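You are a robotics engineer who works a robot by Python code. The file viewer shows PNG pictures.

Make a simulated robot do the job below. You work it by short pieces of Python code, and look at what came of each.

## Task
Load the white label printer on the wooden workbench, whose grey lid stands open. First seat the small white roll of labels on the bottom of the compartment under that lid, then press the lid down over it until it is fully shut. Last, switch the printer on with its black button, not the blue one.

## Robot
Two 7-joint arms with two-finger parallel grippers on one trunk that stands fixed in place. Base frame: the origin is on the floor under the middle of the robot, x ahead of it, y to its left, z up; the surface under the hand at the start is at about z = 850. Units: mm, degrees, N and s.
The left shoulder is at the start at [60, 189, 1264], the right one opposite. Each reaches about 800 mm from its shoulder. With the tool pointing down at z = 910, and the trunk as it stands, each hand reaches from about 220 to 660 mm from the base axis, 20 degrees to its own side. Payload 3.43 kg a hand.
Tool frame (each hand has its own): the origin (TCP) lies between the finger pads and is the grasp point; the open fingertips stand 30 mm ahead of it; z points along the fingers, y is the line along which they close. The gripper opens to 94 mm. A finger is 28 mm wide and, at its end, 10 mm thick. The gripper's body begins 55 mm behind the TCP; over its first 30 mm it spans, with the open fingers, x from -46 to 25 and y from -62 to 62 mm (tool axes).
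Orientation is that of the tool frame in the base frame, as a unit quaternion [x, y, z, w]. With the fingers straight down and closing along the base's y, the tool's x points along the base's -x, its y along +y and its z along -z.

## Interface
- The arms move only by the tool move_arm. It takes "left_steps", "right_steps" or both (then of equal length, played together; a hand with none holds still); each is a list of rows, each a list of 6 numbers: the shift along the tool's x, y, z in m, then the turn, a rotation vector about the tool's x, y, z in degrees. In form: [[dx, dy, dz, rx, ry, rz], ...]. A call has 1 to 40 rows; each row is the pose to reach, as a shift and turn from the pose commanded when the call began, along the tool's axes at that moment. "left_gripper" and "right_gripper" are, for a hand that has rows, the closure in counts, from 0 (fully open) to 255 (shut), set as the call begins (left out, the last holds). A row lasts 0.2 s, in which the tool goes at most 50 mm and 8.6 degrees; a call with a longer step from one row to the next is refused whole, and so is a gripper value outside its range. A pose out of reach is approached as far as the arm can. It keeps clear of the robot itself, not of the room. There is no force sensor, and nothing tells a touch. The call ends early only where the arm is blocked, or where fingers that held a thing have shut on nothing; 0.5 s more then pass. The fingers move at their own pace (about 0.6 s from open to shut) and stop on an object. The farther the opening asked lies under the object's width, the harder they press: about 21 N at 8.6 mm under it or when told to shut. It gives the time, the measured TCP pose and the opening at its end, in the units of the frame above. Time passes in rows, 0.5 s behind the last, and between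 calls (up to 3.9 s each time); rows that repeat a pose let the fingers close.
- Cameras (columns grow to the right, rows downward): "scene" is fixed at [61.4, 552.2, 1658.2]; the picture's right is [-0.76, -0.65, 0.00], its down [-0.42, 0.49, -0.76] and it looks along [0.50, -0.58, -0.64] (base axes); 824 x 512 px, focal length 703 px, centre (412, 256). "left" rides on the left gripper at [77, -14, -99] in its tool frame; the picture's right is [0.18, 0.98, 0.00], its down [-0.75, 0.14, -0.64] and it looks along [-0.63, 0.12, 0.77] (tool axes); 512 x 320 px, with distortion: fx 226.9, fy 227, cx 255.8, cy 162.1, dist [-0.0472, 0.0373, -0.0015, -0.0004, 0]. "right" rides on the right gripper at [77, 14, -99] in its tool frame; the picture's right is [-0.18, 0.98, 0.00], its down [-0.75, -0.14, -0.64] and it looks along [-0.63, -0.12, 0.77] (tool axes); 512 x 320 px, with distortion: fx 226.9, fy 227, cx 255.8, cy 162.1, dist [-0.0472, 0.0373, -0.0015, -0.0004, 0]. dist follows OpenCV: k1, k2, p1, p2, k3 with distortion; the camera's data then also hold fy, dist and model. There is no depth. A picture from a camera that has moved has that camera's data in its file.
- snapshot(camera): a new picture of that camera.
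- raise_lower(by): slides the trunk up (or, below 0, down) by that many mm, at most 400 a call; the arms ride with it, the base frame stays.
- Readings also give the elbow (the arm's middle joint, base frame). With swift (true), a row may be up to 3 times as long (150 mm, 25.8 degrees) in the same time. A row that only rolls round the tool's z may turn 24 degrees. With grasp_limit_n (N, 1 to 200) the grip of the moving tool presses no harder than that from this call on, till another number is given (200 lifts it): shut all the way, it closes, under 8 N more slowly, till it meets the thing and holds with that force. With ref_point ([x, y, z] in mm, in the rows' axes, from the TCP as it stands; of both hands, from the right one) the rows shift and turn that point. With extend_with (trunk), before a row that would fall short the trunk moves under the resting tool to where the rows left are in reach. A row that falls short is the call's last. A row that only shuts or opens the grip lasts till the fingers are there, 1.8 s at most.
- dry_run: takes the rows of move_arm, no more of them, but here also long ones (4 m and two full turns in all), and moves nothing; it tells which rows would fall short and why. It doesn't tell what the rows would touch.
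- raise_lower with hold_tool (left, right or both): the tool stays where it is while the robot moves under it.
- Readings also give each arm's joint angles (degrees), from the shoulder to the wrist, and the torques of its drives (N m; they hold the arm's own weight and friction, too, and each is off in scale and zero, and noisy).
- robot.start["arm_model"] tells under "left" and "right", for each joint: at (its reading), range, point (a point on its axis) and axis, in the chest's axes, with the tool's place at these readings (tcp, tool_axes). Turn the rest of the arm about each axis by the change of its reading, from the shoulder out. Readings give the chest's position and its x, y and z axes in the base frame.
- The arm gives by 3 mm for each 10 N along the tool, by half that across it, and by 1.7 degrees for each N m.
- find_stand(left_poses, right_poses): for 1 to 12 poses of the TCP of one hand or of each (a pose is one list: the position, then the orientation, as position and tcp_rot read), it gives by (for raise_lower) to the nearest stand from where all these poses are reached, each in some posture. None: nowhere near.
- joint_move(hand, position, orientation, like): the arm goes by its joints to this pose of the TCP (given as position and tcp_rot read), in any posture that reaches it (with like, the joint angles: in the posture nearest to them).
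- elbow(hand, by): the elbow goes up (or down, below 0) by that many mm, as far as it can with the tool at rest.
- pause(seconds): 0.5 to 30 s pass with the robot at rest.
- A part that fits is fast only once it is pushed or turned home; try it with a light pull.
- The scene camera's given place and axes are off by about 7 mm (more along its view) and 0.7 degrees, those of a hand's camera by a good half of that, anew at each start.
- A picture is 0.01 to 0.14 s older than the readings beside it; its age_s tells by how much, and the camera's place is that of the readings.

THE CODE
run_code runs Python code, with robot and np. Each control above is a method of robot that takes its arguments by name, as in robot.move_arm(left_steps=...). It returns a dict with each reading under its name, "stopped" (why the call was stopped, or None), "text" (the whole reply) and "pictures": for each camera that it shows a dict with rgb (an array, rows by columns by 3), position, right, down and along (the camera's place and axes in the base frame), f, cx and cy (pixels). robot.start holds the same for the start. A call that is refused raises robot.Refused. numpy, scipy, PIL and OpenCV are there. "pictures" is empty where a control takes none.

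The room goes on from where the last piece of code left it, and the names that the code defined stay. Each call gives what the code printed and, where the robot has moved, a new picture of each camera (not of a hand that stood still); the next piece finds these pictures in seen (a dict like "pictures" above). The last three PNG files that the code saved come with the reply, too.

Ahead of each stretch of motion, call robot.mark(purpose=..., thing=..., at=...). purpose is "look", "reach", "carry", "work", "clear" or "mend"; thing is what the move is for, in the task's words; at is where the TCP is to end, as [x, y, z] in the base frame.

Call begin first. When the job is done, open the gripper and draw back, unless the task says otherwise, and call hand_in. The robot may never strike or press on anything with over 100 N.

Request:
begin()

```text
The code runs in /workdir/runs/start0.
time_s: 0.0
left_position: [372.5, 181.4, 1222.1]
left_tcp_rot: [0.0, 1.0, 0.0, -0.002]
left_width: 94.1
left_joint angles: [-1.4, 6.6, 3.4, 119.3, 0.0, 50.7, 1.4]
left_joint torques: [0.28, -7.95, -7.1, -4.35, -0.01, 0.0, -0.02]
left_elbow: [141.2, 188.4, 1570.8]
right_position: [390.3, -136.0, 1229.2]
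right_tcp_rot: [0.0, 1.0, 0.0, -0.001]
right_width: 93.9
right_joint angles: [-9.0, 5.7, 10.5, 109.5, 0.0, 54.3, 8.9]
right_joint torques: [-0.03, -7.76, -7.03, -4.6, -0.05, 0.0, -0.05]
right_elbow: [150.8, -174.0, 1564.6]
trunk travel left (down, up): [-836.0, 154.0]
chest position: [1.2, -0.1, 1263.4]
chest axes: [[1.0, 0.0004, -0.0011], [-0.0004, 1.0, -0.0001], [0.0011, 0.0001, 1.0]]
at 0 s; pictures: scene, right, left
```

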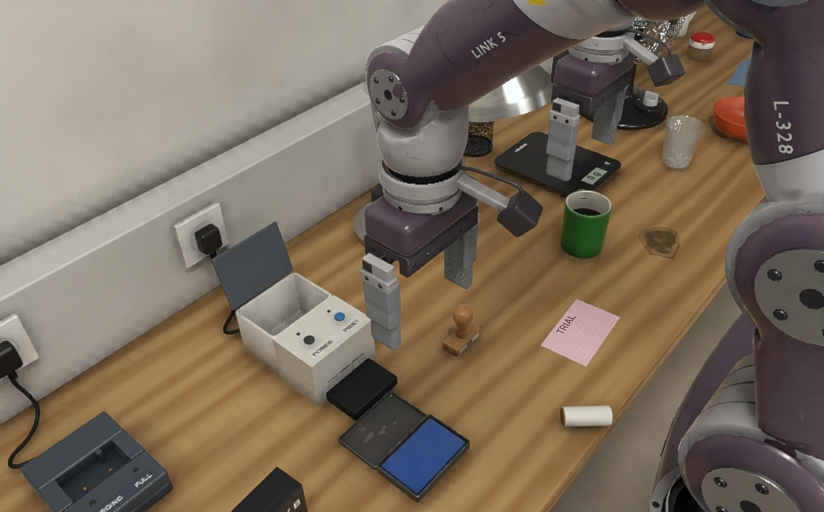

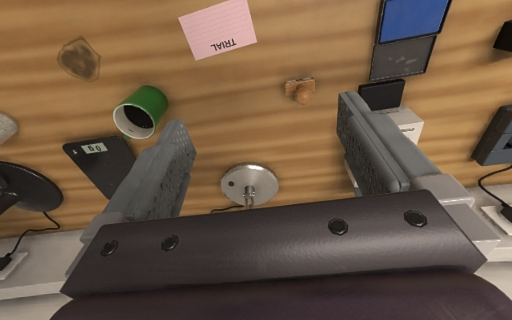

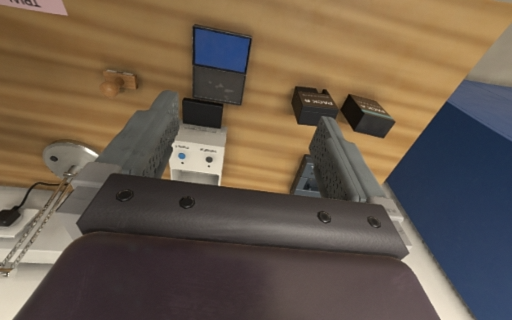

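```python
from PIL import Image
import cv2
S=robot.start
print(S.keys())
for k,p in S['pictures'].items():
    print(k,{a:b for a,b in p.items() if a!='rgb'})
print(S['arm_model'])
def crop(p,box,s,name):
    im=Image.fromarray(p['rgb']).crop(box); im=im.resize((im.width*s,im.height*s),Image.BICUBIC); im.save(name)
crop(S['pictures']['scene'],(190,200,420,430),5,'a.png')
crop(S['pictures']['scene'],(530,370,650,460),8,'b.png')
crop(S['pictures']['left'],(140,70,260,200),8,'c.png')
```

```text
dict_keys(['stopped', 'text', 'time_s', 'left_position', 'left_tcp_rot', 'left_width', 'left_joint angles', 'left_joint torques', 'left_elbow', 'right_position', 'right_tcp_rot', 'right_width', 'right_joint angles', 'right_joint torques', 'right_elbow', 'trunk travel left (down, up)', 'chest position', 'chest axes', 'pictures', 'arm_model'])
scene {'position': array([  61.4,  552.2, 1658.2]), 'right': array([-0.759 , -0.6511,  0.    ]), 'down': array([-0.4197,  0.4893, -0.7645]), 'along': array([ 0.4977, -0.5802, -0.6447]), 'f': 703.4, 'cx': 412.0, 'cy': 256.0, 'age_s': 0.09}
right {'position': array([ 313.8, -120.6, 1329.1]), 'right': array([ 1.832e-01,  9.830e-01, -5.000e-04]), 'down': array([ 0.755 , -0.1404,  0.6406]), 'along': array([ 0.6296, -0.1178, -0.7679]), 'f': 226.9, 'cx': 255.8, 'cy': 162.1, 'fy': 227.0, 'dist': array([-0.0472,  0.0373, -0.0015, -0.0004,  0.    ]), 'model': 'radial', 'age_s': 0.08}
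left {'position': array([ 294.8,  165.8, 1320.6]), 'right': array([-1.847e-01,  9.828e-01, -7.000e-04]), 'down': array([0.7543, 0.1422, 0.6408]), 'along': array([ 0.6299,  0.1178, -0.7677]), 'f': 226.9, 'cx': 255.8, 'cy': 162.1, 'fy': 227.0, 'dist': array([-0.0472,  0.0373, -0.0015, -0.0004,  0.    ]), 'model': 'radial', 'age_s': 0.089}
{'left': {'at': [-1.4, 6.55, 3.42, 119.32, 0.0, 50.71, 1.42], 'range': [[-129.0, 129.0], [-18.0, 155.0], [-26.0, 95.0], [2.0, 147.0], [-164.0, 164.0], [-115.0, 55.0], [-172.0, 172.0]], 'point': [[58.8, 188.7, -99.5], [58.7, 188.7, 0.5], [76.6, 188.2, 158.2], [138.1, 186.7, 308.6], [227.0, 184.5, 280.8], [369.5, 181.1, 164.5], [369.6, 181.1, 94.5]], 'axis': [[-0.0011, -0.0001, 1.0], [0.0245, 0.9997, 0.0001], [0.0245, 0.9997, 0.0001], [0.0245, 0.9997, 0.0001], [-0.7744, 0.0189, 0.6324], [0.0245, 0.9997, 0.0001], [-0.0011, -0.0001, 1.0]], 'slides': [False, False, False, False, False, False, False], 'tcp': [369.7, 181.1, -40.5], 'tool_axes': [[-1.0, -0.0003, -0.0011], [-0.0003, 1.0, 0.0001], [0.0011, 0.0001, -1.0]]}, 'right': {'at': [-8.96, 5.72, 10.47, 109.52, -0.01, 54.3, 8.94], 'range': [[-129.0, 129.0], [-18.0, 155.0], [-26.0, 95.0], [2.0, 147.0], [-164.0, 164.0], [-115.0, 55.0], [-172.0, 172.0]], 'point': [[58.8, -189.0, -99.6], [58.7, -189.0, 0.4], [74.1, -186.5, 158.4], [150.6, -174.5, 301.3], [240.0, -160.4, 279.1], [387.7, -137.1, 171.9], [387.8, -137.1, 101.9]], 'axis': [[0.0011, 0.0001, -1.0], [-0.1557, 0.9878, -0.0001], [-0.1557, 0.9878, -0.0001], [-0.1557, 0.9878, -0.0001], [0.8027, 0.1265, -0.5827], [-0.1558, 0.9878, -0.0001], [0.001, 0.0, -1.0]], 'slides': [False, False, False, False, False, False, False], 'tcp': [387.9, -137.1, -33.1], 'tool_axes': [[-1.0, -0.0004, -0.001], [-0.0004, 1.0, 0.0], [0.001, 0.0, -1.0]]}}
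at 0 s; pictures: a.png, b.png, c.png
```

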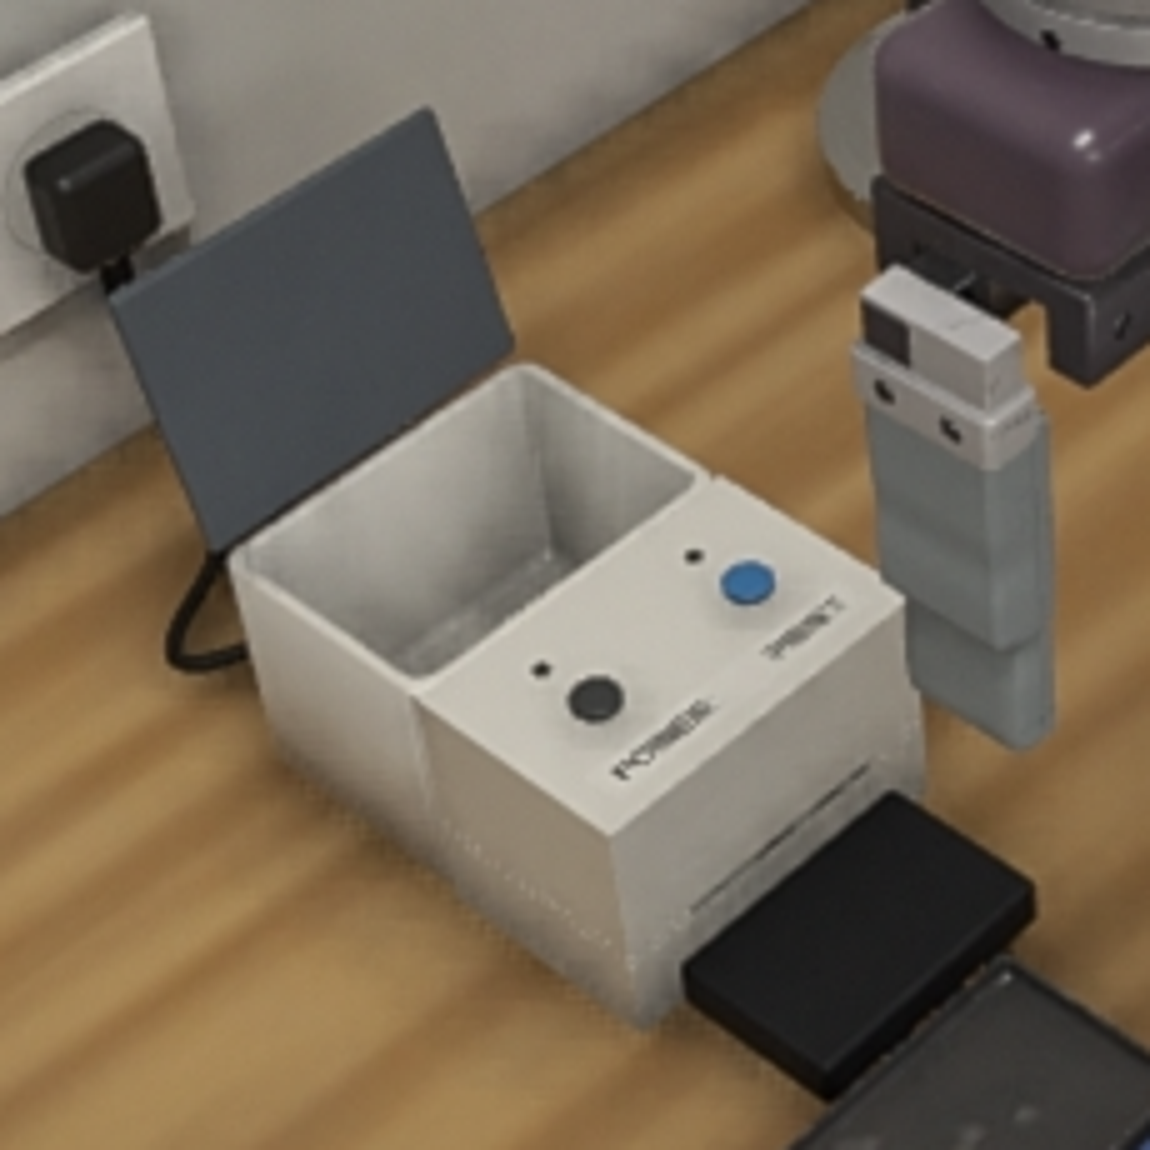

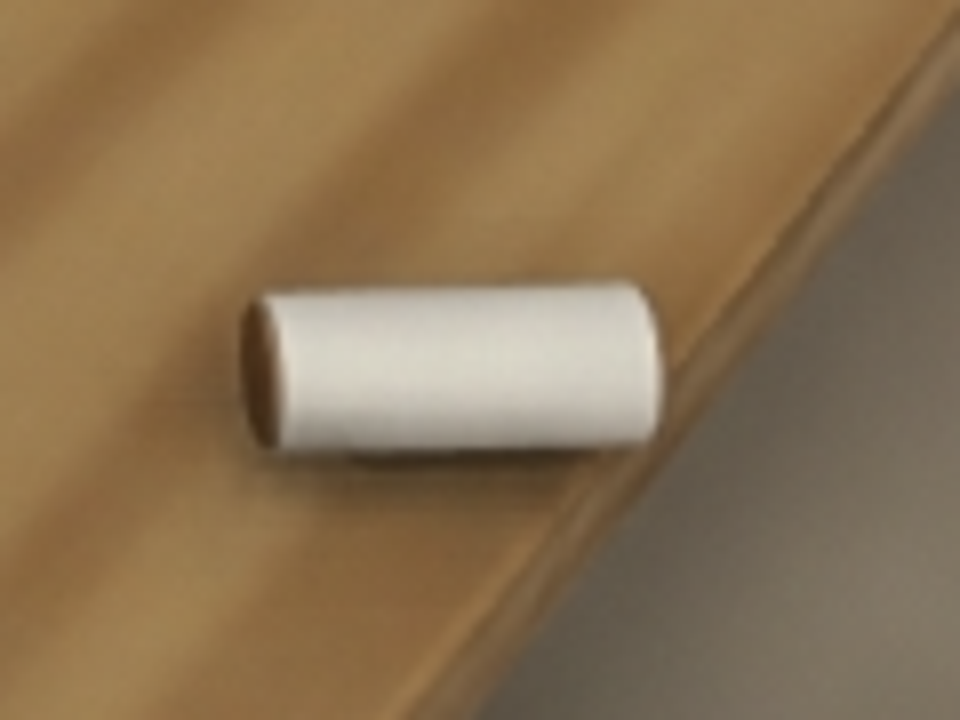

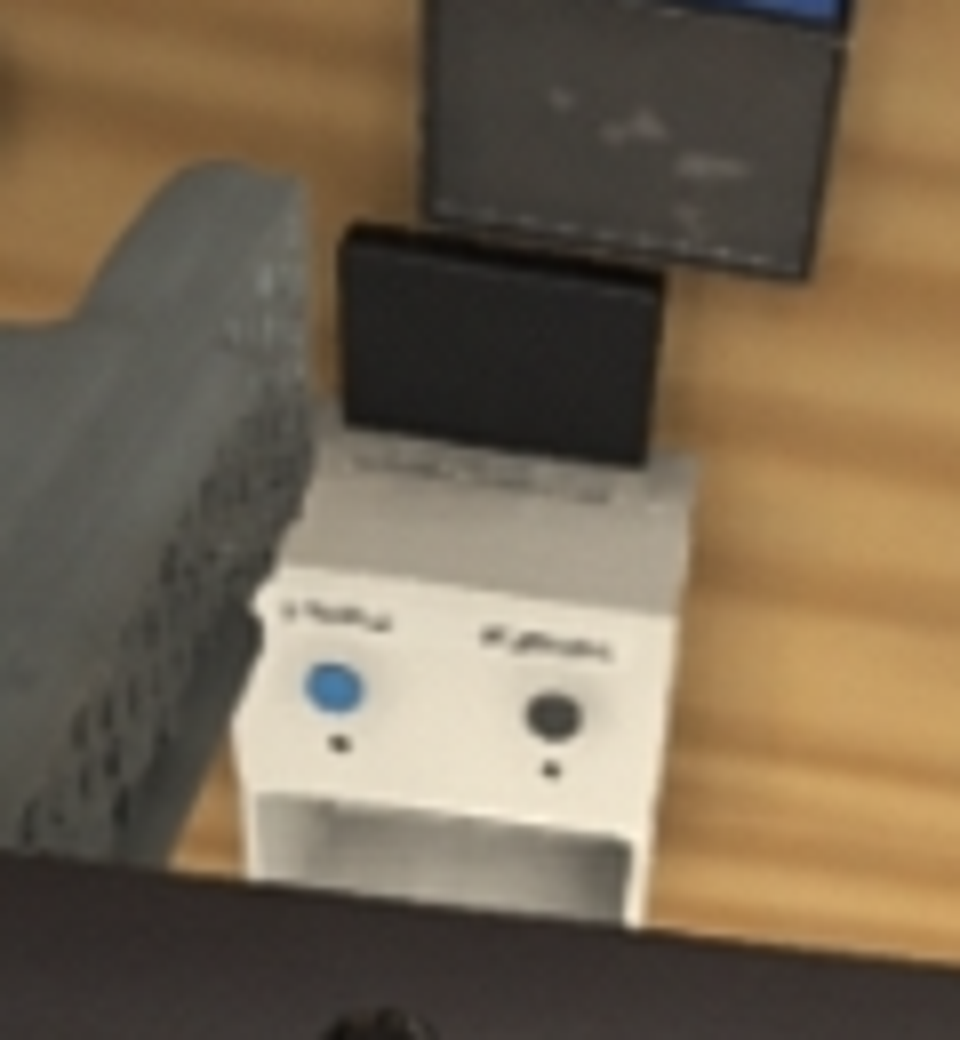

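```python
from scipy.spatial.transform import Rotation as Rot, Slerp
np.set_printoptions(precision=2,suppress=True,linewidth=150)
def ray(p,u,v):
    if 'dist' in p:
        K=np.array([[p['f'],0,p['cx']],[0,p['fy'],p['cy']],[0,0,1.]])
        x,y=cv2.undistortPoints(np.array([[[u,v]]],float),K,np.array(p['dist']))[0,0]
    else:
        x,y=(u-p['cx'])/p['f'],(v-p['cy'])/p['f']
    d=x*np.array(p['right'])+y*np.array(p['down'])+np.array(p['along'])
    return np.array(p['position'],float),d/np.linalg.norm(d)
def onz(p,u,v,z):
    o,d=ray(p,u,v); return o+d*(z-o[2])/d[2]
def tri(obs):
    A=np.zeros((3,3));b=np.zeros(3);rs=[ray(*o) for o in obs]
    for o,d in rs:
        M=np.eye(3)-np.outer(d,d);A+=M;b+=M@o
    X=np.linalg.solve(A,b)
    return X,np.array([np.linalg.norm(np.cross(X-o,d)) for o,d in rs])
def proj(p,X):
    X=np.atleast_2d(X)-p['position']
    c=np.stack([X@p['right'],X@p['down'],X@p['along']],1)
    x,y=c[:,0]/c[:,2],c[:,1]/c[:,2]
    if 'dist' in p:
        k1,k2,p1,p2,k3=p['dist'];r=x*x+y*y;g=1+k1*r+k2*r*r
        x,y=x*g+2*p1*x*y+p2*(r+2*x*x),y*g+p1*(r+2*y*y)+2*p2*x*y
    return np.stack([x*p['f']+p['cx'],y*p.get('fy',p['f'])+p['cy']],1)
sc,L0,R0=S['pictures']['scene'],S['pictures']['left'],S['pictures']['right']
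a=lambda u,v:(190+u/5-.5,200+v/5-.5)
b=lambda u,v:(530+u/8-.5,370+v/8-.5)
c=lambda u,v:(140+u/8-.5,70+v/8-.5)
for n,pa,pc in [('black',(596,698),(553,717)),('blue',(748,581),(334,687)),('led1',(542,669),(551,769)),('led2',(694,555),(340,743)),('front left top',(611,835),(675,617)),('tray fl',(828,1072),(662,290)),('front left bottom',(645,1030),(697,458))]:
    print(n,*tri([(sc,*a(*pa)),(L0,*c(*pc))]))
print('stamp',tri([(sc,463,313),(L0,110,88),(R0,303,97)]))
print('pink',tri([(sc,541,345),(L0,68,15),(R0,257,41)]))
print('pink',tri([(sc,577,299),(R0,195,60)]))
print('roll',onz(sc,*b(262,373),863),onz(sc,*b(642,361),863))
crop(R0,(330,60,450,180),8,'a.png')
```

```text
black [629.48 120.88 919.36] [4.5 4.5]
blue [628.17  60.43 921.67] [4.44 4.44]
led1 [652.36 121.08 915.92] [4.45 4.45]
led2 [650.14  61.41 919.61] [4.75 4.75]
front left top [592.35 150.99 913.86] [4.42 4.42]
tray fl [533.52 132.45 838.8 ] [4.81 4.81]
front left bottom [594.89 148.08 823.83] [5.88 5.88]
stamp (array([499.67, -66.79, 918.07]), array([8.88, 1.48, 7.79]))
pink (array([ 403.54, -139.2 ,  857.63]), array([11.47,  6.74,  6.09]))
pink (array([ 412.86, -266.8 ,  851.6 ]), array([8.4, 8.4]))
roll [294.53 -38.22 863.  ] [245.99 -83.2  863.  ]
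at 0 s; pictures: a.png
```

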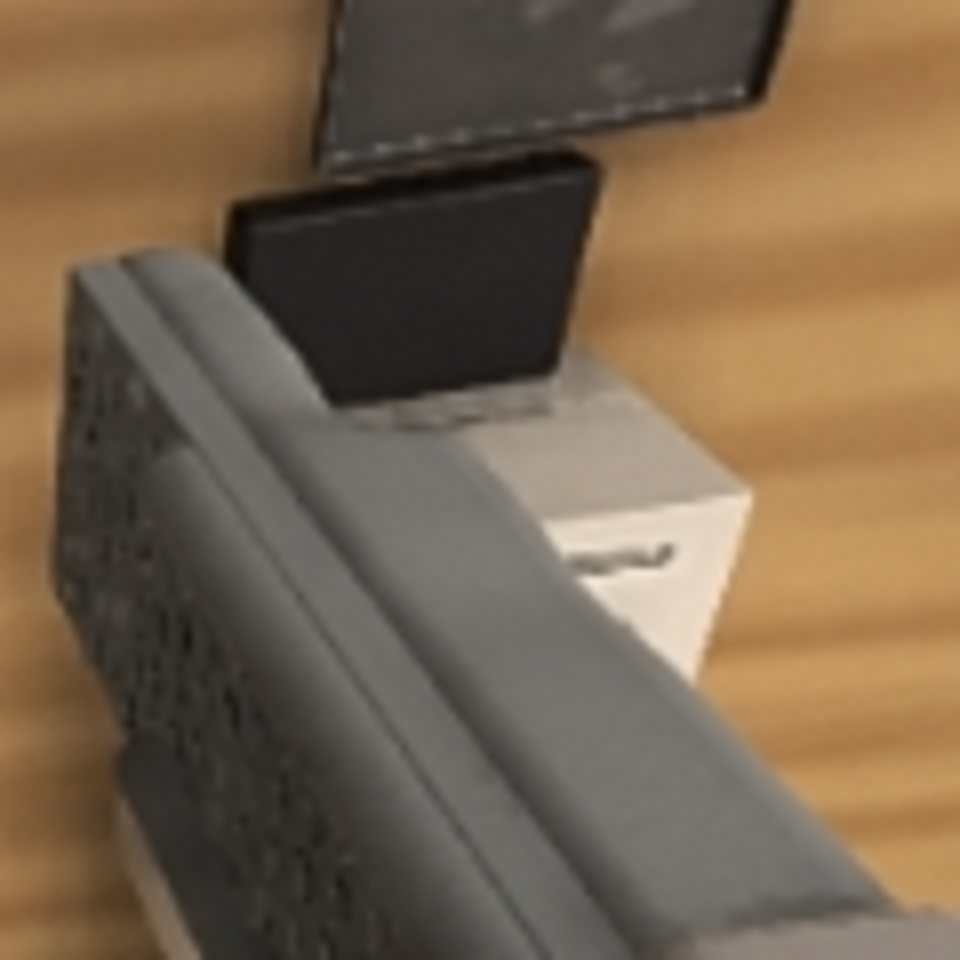

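```python
crop(sc,(320,280,640,512),4,'a.png')
crop(L0,(0,0,280,130),5,'b.png')
crop(R0,(170,0,470,130),5,'c.png')
```

```text
at 0 s; pictures: a.png, b.png, c.png
```

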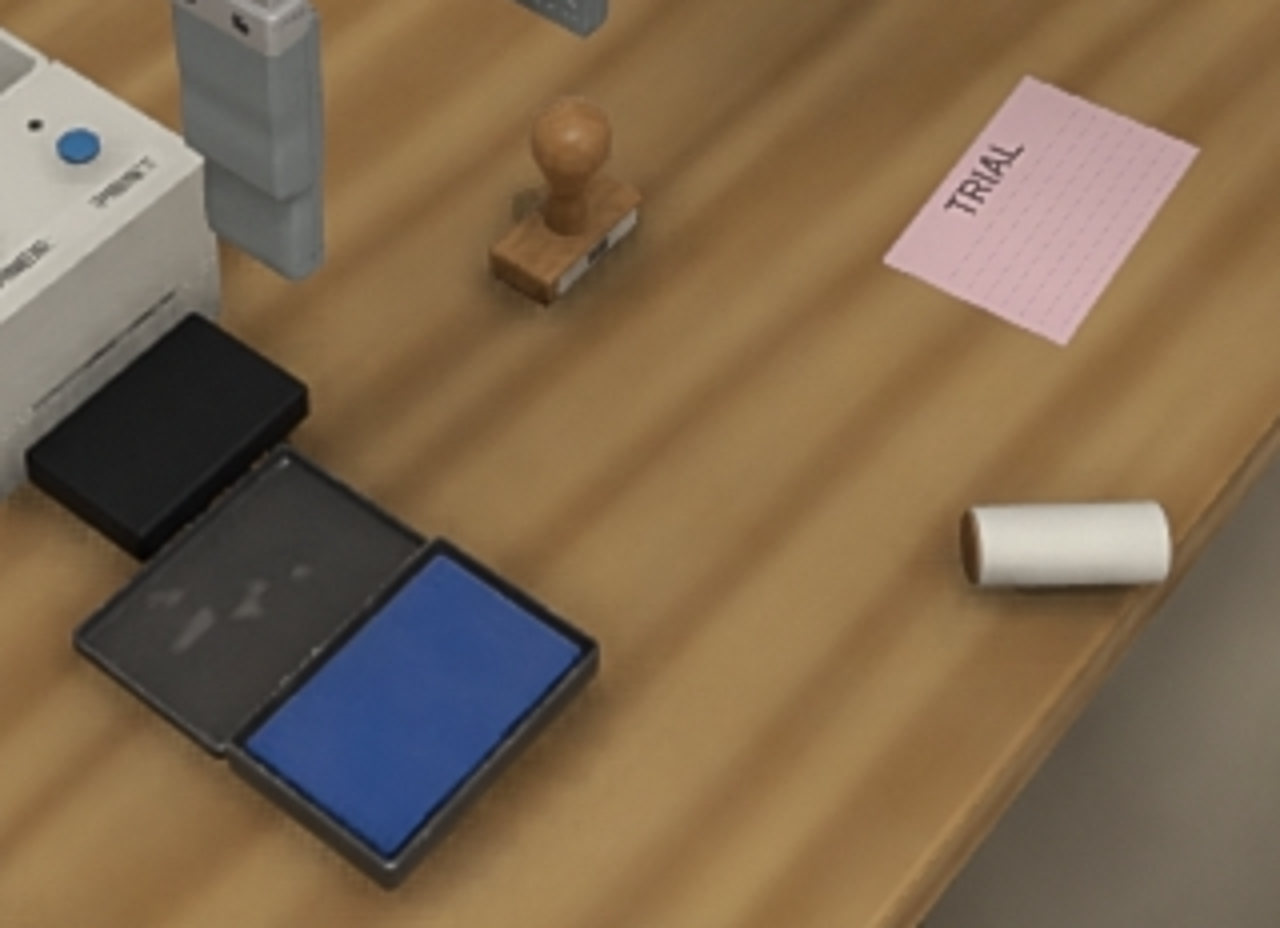

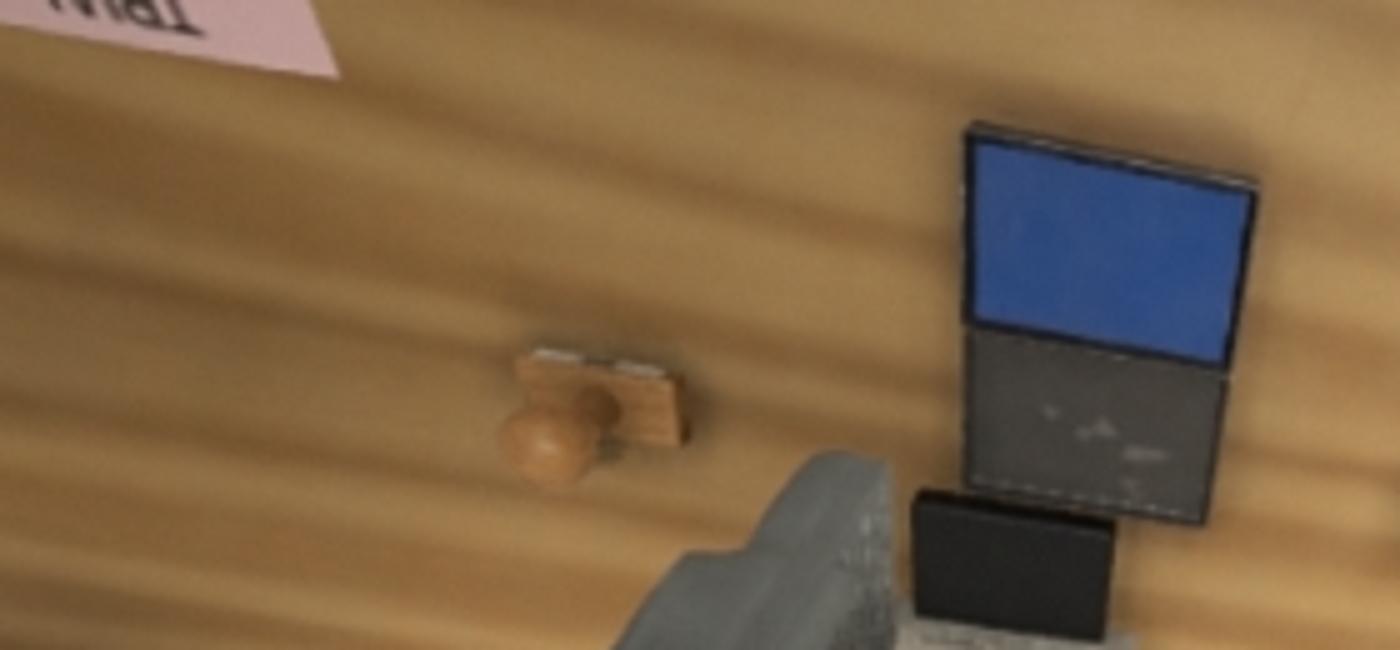

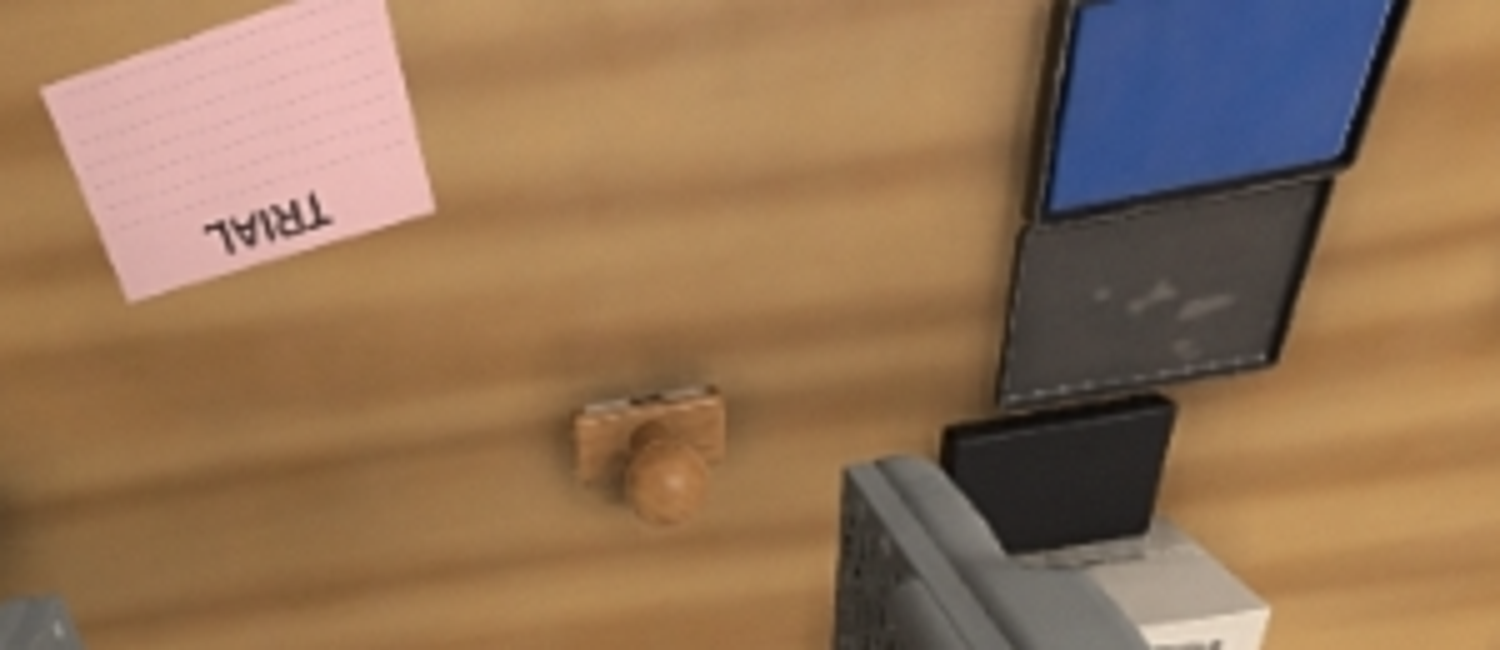

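```python
crop(sc,(350,200,500,360),7,'d.png')
crop(sc,(530,80,640,190),9,'e.png')
```

```text
at 0 s; pictures: d.png, e.png
```

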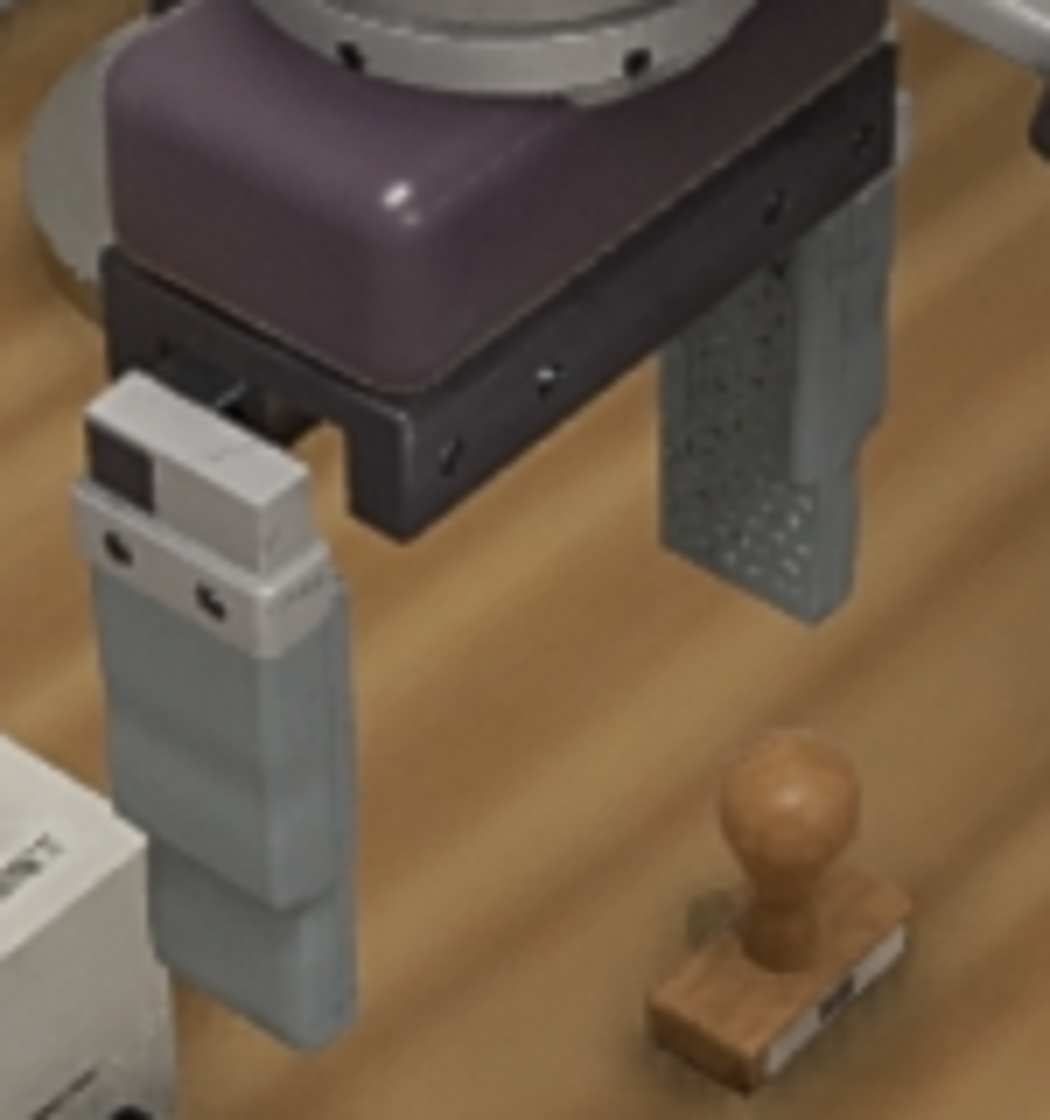

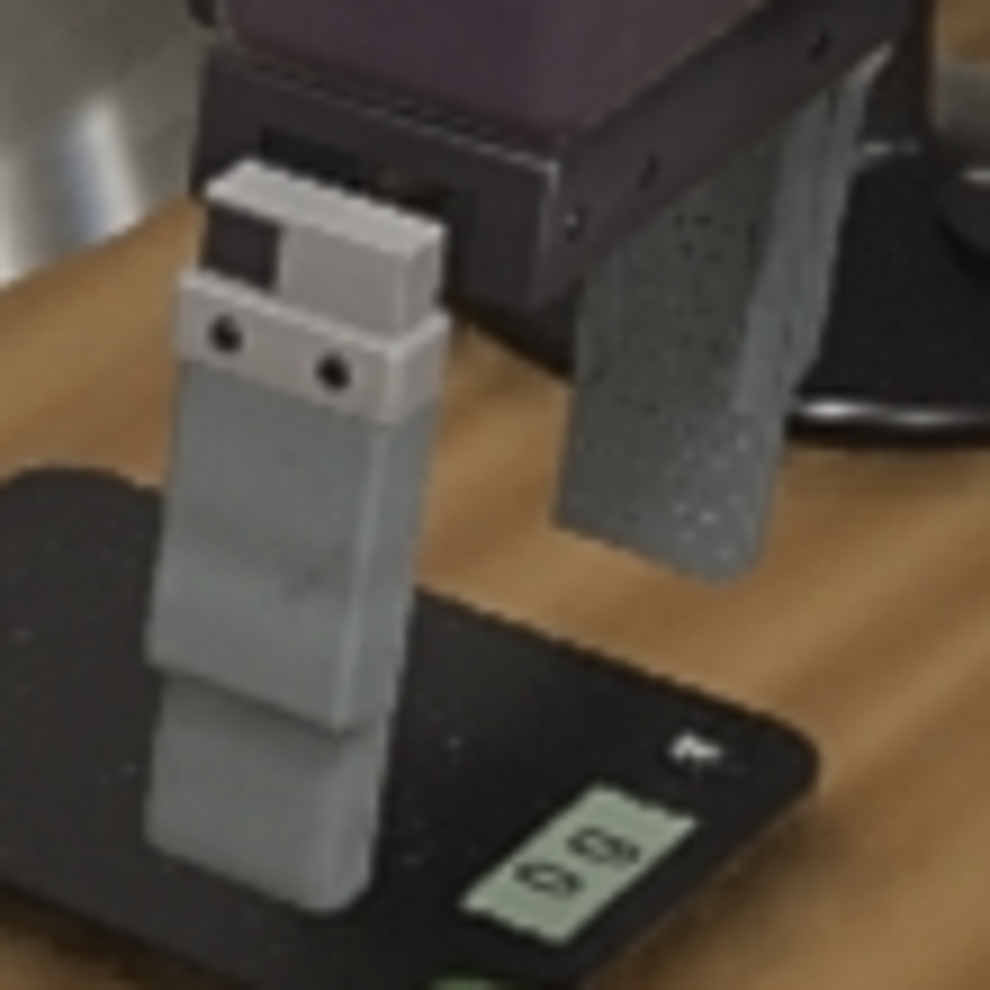

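```python
from scipy.optimize import least_squares
def cr(x0,y0,s): return lambda u,v:(x0+u/s-.5,y0+v/s-.5)
A=cr(320,280,4);B=cr(0,0,5);C=cr(170,0,5);D=cr(350,200,7);E=cr(530,80,9);F=cr(330,60,8)
views={'sc':(sc,'scene'),'L0':(L0,'left'),'R0':(R0,'right')}
pts={
'black':[('sc',a(596,698)),('L0',c(553,717))],
'blue':[('sc',a(748,581)),('L0',c(334,687))],
'led1':[('sc',a(542,669)),('L0',c(551,769))],
'led2':[('sc',a(694,555)),('L0',c(340,743))],
'flt':[('sc',a(611,835)),('L0',c(675,617)),('R0',F(752,492))],
'stamp':[('sc',A(572,137)),('L0',B(548,447)),('R0',C(667,483))],
'pink1':[('sc',A(883,261)),('L0',B(341,79)),('R0',C(436,210))],
'pink2':[('sc',A(1027,74)),('R0',C(130,303))],
'pink3':[('sc',A(1201,149)),('R0',C(40,90))],
'ink1':[('sc',A(441,555)),('L0',B(975,316)),('R0',C(1048,216))],
'ink2':[('sc',A(245,745)),('L0',B(1222,364)),('R0',C(1342,158))],
'ink3':[('sc',A(390,856)),('L0',B(1248,198))],
'ink4':[('sc',A(583,650)),('L0',B(975,141))],
'spot':[('sc',A(302,572)),('L0',B(1051,411)),('R0',C(1103,294))],
}
def T(r,h): return np.array(r[h+'_position'],float),Rot.from_quat(r[h+'_tcp_rot'])
def tp(r,h,v): p,R=T(r,h); return p+R.apply(v)
known=[('sc',D(661,543),tp(S,'left',[-14,-47,30])),('sc',D(815,626),tp(S,'left',[14,-47,30])),
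('sc',E(552,519),tp(S,'right',[-14,-47,30])),('sc',E(722,587),tp(S,'right',[14,-47,30])),
('L0',c(305,178),tp(S,'left',[14,-47,30])),('R0',F(70,270),tp(S,'right',[14,47,30])),('R0',F(55,590),tp(S,'right',[-14,47,30]))]
for v,uv,X in known: print(v,np.array(uv),proj(views[v][0],X))
def corr(p,d):
    M=np.stack([p['right'],p['down'],p['along']],1);q=dict(p)
    q['position']=p['position']+M@d[:3];M2=M@Rot.from_rotvec(np.radians(d[3:])).as_matrix()
    q['right'],q['down'],q['along']=M2.T;return q
cams=['scene','left','right']
same=[['pink1','pink2','pink3'],['ink1','ink2','ink3','ink4'],['black','blue'],['led1','led2','flt']]
def BA():
    names=list(pts)
    x0=np.r_[np.zeros(18),np.concatenate([tri([(views[v][0],*uv) for v,uv in pts[n]])[0] for n in names])]
    def f(x):
        d={k:x[6*i:6*i+6] for i,k in enumerate(cams)}
        V={v:corr(p,d[k]) for v,(p,k) in views.items()}
        P=dict(zip(names,x[18:].reshape(-1,3)))
        r=[d['scene']/[5,5,8,.5,.5,.5],d['left']/[2.5,2.5,3,.3,.3,.3],d['right']/[2.5,2.5,3,.3,.3,.3]]
        for n in names:
            for v,uv in pts[n]: r.append((proj(V[v],P[n])[0]-uv)/.5)
        for v,uv,X in known: r.append((proj(V[v],X)[0]-uv)/1.2)
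        for g in same:
            z=np.array([P[n][2] for n in g]); r.append((z-z.mean())/.5)
        return np.concatenate(r)
    s=least_squares(f,x0,loss='soft_l1',f_scale=2)
    cov=np.sqrt(np.diag(np.linalg.inv(s.jac.T@s.jac)))
    d={k:s.x[6*i:6*i+6] for i,k in enumerate(cams)}
    P=dict(zip(names,s.x[18:].reshape(-1,3)))
    print('cost',s.cost,len(s.fun)-len(s.x),d)
    for i,n in enumerate(names): print(n,P[n],cov[18+3*i:21+3*i])
    return d,P
dc,P=BA()
```

```text
sc [443.93 277.07] [[437.32 271.52]]
sc [465.93 288.93] [[459.48 283.72]]
sc [590.83 137.17] [[584.06 135.74]]
sc [609.72 144.72] [[603.8 143.2]]
L0 [177.62  91.75] [[184.75  97.16]]
R0 [338.25  93.25] [[326.66  94.58]]
R0 [336.38 133.25] [[326.19 133.43]]
cost 16.2678973654794 52 {'scene': array([-1.63, -0.42, 12.43,  0.4 , -0.33,  0.59]), 'left': array([ 5.14,  4.33, -4.17, -0.09,  0.03,  0.41]), 'right': array([-4.16,  0.33,  3.91,  0.08, -0.35, -0.81])}
black [628.12 126.36 933.96] [3.36 1.93 4.06]
blue [628.33  66.14 933.96] [3.35 2.06 4.07]
led1 [650.77 126.44 930.61] [3.06 1.77 3.34]
led2 [651.04  66.36 930.63] [3.03 1.79 3.35]
flt [590.2  156.66 930.62] [2.43 1.63 3.28]
stamp [509.52 -73.2  907.58] [1.89 1.65 3.2 ]
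pink1 [ 412.29 -147.78  845.62] [1.75 2.41 4.27]
pink2 [ 423.73 -275.77  845.59] [2.04 3.42 4.35]
pink3 [ 347.45 -282.61  845.51] [1.7  3.5  4.34]
ink1 [448.97  77.95 859.22] [1.76 1.53 3.6 ]
ink2 [449.39 177.34 859.41] [1.85 1.71 3.65]
ink3 [387.68 177.49 859.28] [1.61 1.7  3.64]
ink4 [387.36  77.53 859.29] [1.55 1.65 3.65]
spot [485.72 108.61 849.07] [1.98 1.61 3.82]
at 0 s; pictures: none, as the robot has not moved
```

```python
from PIL import ImageDraw
def show(p,box,s,name,P3=(),lines=()):
    im=Image.fromarray(p['rgb']).crop(box); im=im.resize((im.width*s,im.height*s),Image.BICUBIC); dr=ImageDraw.Draw(im)
    g=lambda X:(proj(p,X)+.5-box[:2])*s
    for X in P3:
        u,v=g(X)[0]; dr.ellipse([u-3,v-3,u+3,v+3],outline='red')
    for l in lines: dr.line([tuple(q) for q in g(np.array(l))],fill='lime')
    im.save(name)
def fing(r,h,w=47): return [[tp(r,h,[x,s*w,z]) for x,z in [(-14,-40),(-14,30),(14,30),(14,-40)]] for s in(-1,1)]
show(L0,(100,70,400,240),5,'a.png',lines=fing(S,'left'))
show(R0,(100,70,440,240),4,'b.png',lines=fing(S,'right'))
show(corr(sc,dc['scene']),(340,80,640,360),4,'c.png',lines=fing(S,'right')+fing(S,'left'))
```

```text
at 0 s; pictures: a.png, b.png, c.png
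```

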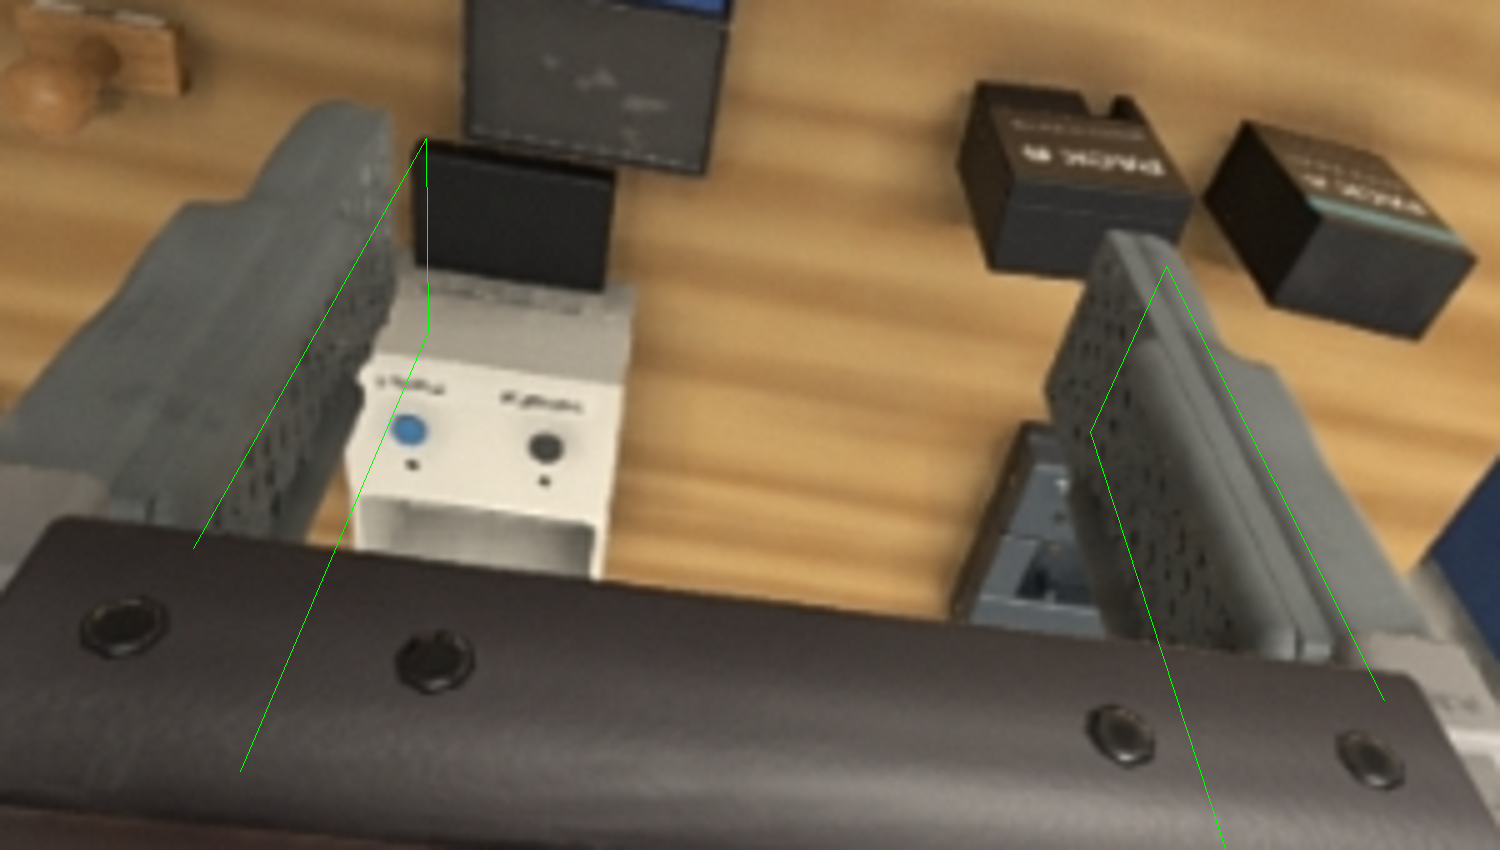

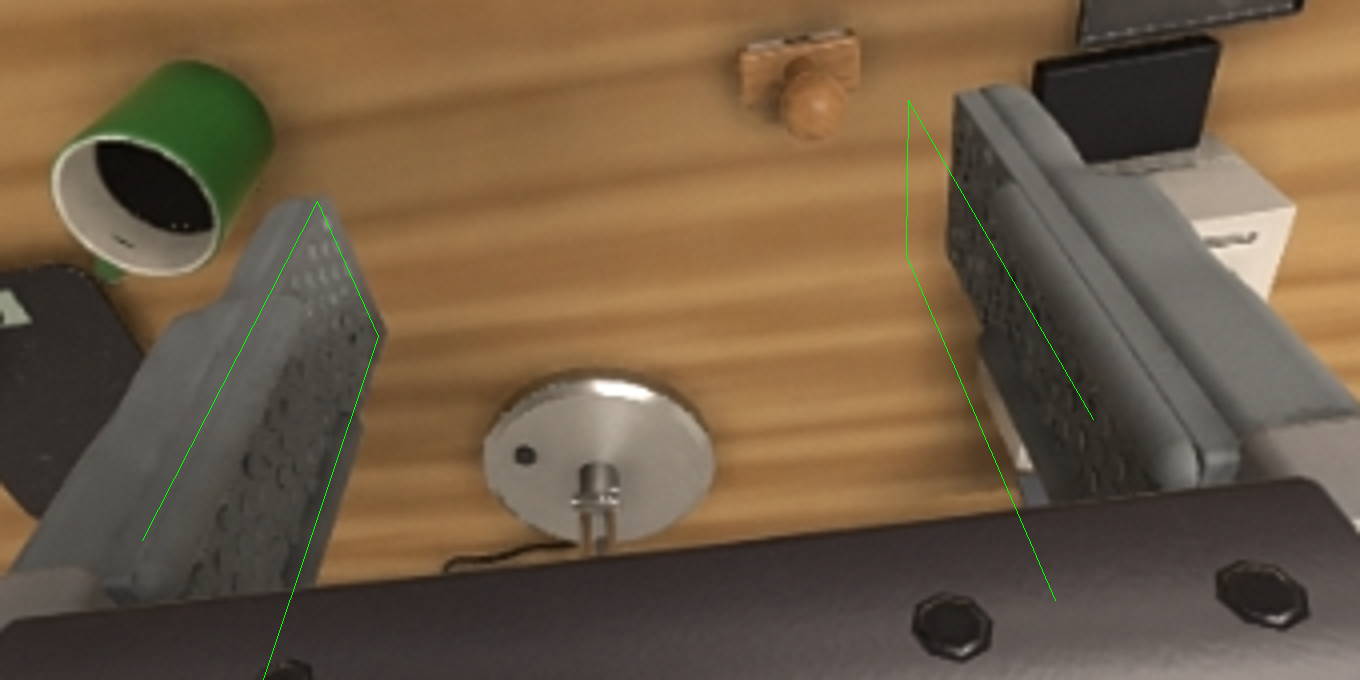

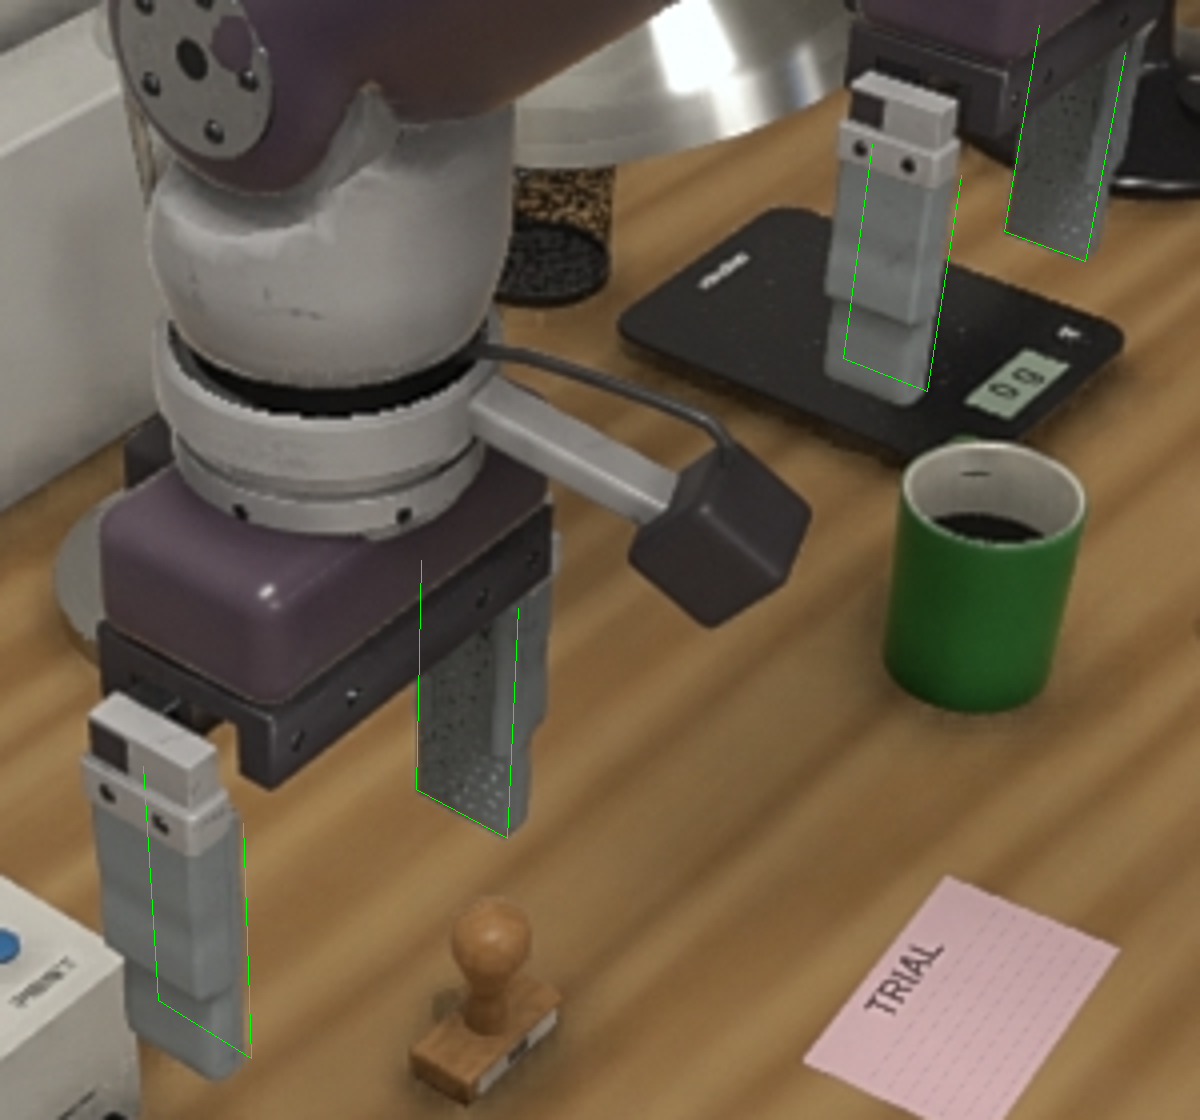

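```python
G=cr(100,70,5);H=cr(100,70,4)
known+=[('L0',G(1108,229),tp(S,'left',[14,47,30])),('L0',G(1045,388),tp(S,'left',[-14,47,30])),
('R0',H(328,196),tp(S,'right',[14,-47,30])),('R0',H(387,331),tp(S,'right',[-14,-47,30]))]
dc,P=BA()
scc=corr(sc,dc['scene'])
zt=P['flt'][2]; z0=P['pink1'][2]
for n,uv in dict(fl=(611,835),fr=(903,598),ml=(418,697),mr=(720,476),bl=(226,556),br=(528,360),in_fl=(412,682),in_fr=(699,478),in_bl=(243,560),in_br=(527,372)).items():
    print(n,onz(scc,*a(*uv),zt))
def ony(p,u,v,y):
    o,d=ray(p,u,v); return o+d*(y-o[1])/d[1]
yl=P['flt'][1]
print('lid L top',ony(scc,*a(108,298),yl),'L bot',ony(scc,*a(215,552),yl),'R top',ony(scc,*a(433,108),yl-120),'R bot',ony(scc,*a(516,346),yl-120))
print('floor corner',ony(scc,*a(551,553),yl-116))
print('bottom fl',ony(scc,*a(645,1030),yl))
r1,r2=onz(scc,*b(262,373),z0+15),onz(scc,*b(642,361),z0+15)
print('roll',r1,r2,(r1+r2)/2,np.linalg.norm(r1-r2),np.degrees(np.arctan2(*(r1-r2)[[1,0]])), 'dia',160/8/703.4*((r1+r2)/2-scc['position'])@scc['along'])
print('edge',onz(scc,*b(400,720),z0),onz(scc,*b(950,20),z0))
```

```text
cost 19.948655919103544 60 {'scene': array([ 0.02, -0.54, 11.13,  0.4 , -0.48,  0.69]), 'left': array([ 5.16,  4.95, -4.93, -0.17,  0.13,  0.53]), 'right': array([-3.13, -0.03,  6.61,  0.18, -0.27, -0.65])}
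black [629.24 127.14 934.07] [3.32 1.62 3.94]
blue [629.39  66.86 934.05] [3.31 1.8  3.95]
led1 [652.13 127.14 930.52] [3.   1.46 3.2 ]
led2 [652.34  66.98 930.53] [2.97 1.52 3.2 ]
flt [591.2  157.42 930.51] [2.38 1.3  3.12]
stamp [509.59 -71.77 908.37] [1.87 1.39 3.11]
pink1 [ 412.26 -145.38  847.39] [1.69 1.94 4.05]
pink2 [ 423.56 -272.33  847.42] [1.93 2.75 4.12]
pink3 [ 347.73 -279.06  847.32] [1.6  2.8  4.11]
ink1 [449.64  79.05 859.34] [1.71 1.2  3.46]
ink2 [450.24 178.38 859.47] [1.78 1.34 3.5 ]
ink3 [388.26 178.63 859.39] [1.51 1.33 3.5 ]
ink4 [387.91  78.63 859.39] [1.46 1.31 3.5 ]
spot [486.45 109.71 849.23] [1.94 1.26 3.69]
fl [591.52 157.35 930.51]
fr [592.7   40.72 930.51]
ml [671.04 157.01 930.51]
mr [670.79  38.09 930.51]
bl [758.41 155.64 930.51]
br [755.48  38.99 930.51]
in_fl [676.81 154.25 930.51]
in_fr [675.04  42.76 930.51]
in_bl [753.19 153.5  930.51]
in_br [751.44  43.06 930.51]
lid L top [ 784.97  157.42 1016.76] L bot [760.9  157.42 931.94] R top [ 784.8    37.42 1014.31] R bot [762.65  37.42 931.32]
floor corner [756.42  41.42 847.66]
bottom fl [589.94 157.42 848.55]
roll [310.38 -38.37 862.39] [261.85 -82.27 862.39] [286.12 -60.32 862.39] 65.43657281043645 42.12723041495755 dia 27.457766056377093
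edge [260.68  -3.18 847.39] [ 259.69 -200.46  847.39]
at 0 s; pictures: none, as the robot has not moved
```

```python
from scipy.interpolate import PchipInterpolator
Rdown=Rot.from_quat([0,1,0,0])
def ori(yaw,tilt): return Rot.from_euler('z',yaw,degrees=True)*Rot.from_euler('y',-tilt,degrees=True)*Rdown
cmd={h:T(S,h) for h in('left','right')}
def rows_of(poses,h='left'):
    p0,R0_=cmd[h]
    return [list(np.r_[R0_.inv().apply(p-p0)/1000,np.degrees((R0_.inv()*R).as_rotvec())]) for p,R in poses]
def path(wps,step=35,astep=6,nmin=2):
    # wps: rows of x,y,z,yaw,tilt; smooth, eased
    W=np.array(wps,float);dd=np.diff(W,axis=0)
    seg=np.maximum(np.linalg.norm(dd[:,:3],axis=1)/step,np.linalg.norm(dd[:,3:],axis=1)/astep)
    s=np.r_[0,np.cumsum(seg)];f=PchipInterpolator(s,W)
    n=max(nmin,int(np.ceil(s[-1]*1.3)));t=np.arange(1,n+1)/n
    e=.5*t+.5*(3*t*t-2*t**3)
    return [(w[:3],ori(w[3],w[4])) for w in f(e*s[-1])]
def tcp_for(X,v,yaw,tilt): return np.array(X,float)-ori(yaw,tilt).apply(v)
L0c=corr(L0,dc['left'])
X,e=tri([(scc,*D(402,543)),(L0c,*G(1415,678))]);p,R=T(S,'left');print('rail corner',R.inv().apply(X-p),e)
for tilt in (0,15):
    g=tcp_for([286,-60,862],[4,0,27],-48,tilt);pre=tcp_for([286,-60,862],[4,0,97],-48,tilt)
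    ps=path([[*cmd['left'][0],0,0],[*pre,-48,tilt],[*g,-48,tilt]])
    print(tilt,len(ps),robot.dry_run(left_steps=rows_of(ps))['text'])
def pl(X,v,yaw,tilt): return [*tcp_for(X,v,yaw,tilt),*ori(yaw,tilt).as_quat()]
for tilt in (20,22,24,26,28):
    print(tilt,robot.find_stand(left_poses=[pl([721,97,866],[4,0,27],0,tilt)])['text'])
for tilt in (45,50,55):
    print(tilt,robot.find_stand(left_poses=[pl([795,97,1018],[14,0,15],0,tilt)])['text'])
crop(sc,(420,0,720,180),4,'a.png')
```

```text
rail corner [ 22.31  47.26 -53.33] [0.58 0.58]
0 17 every row is in reach
15 17 every row is in reach
20 by: None
22 by: None
24 by: None
26 by: None
28 by: -200.0
45 by: None
50 by: None
55 by: None
at 0 s; pictures: scene, a.png
```

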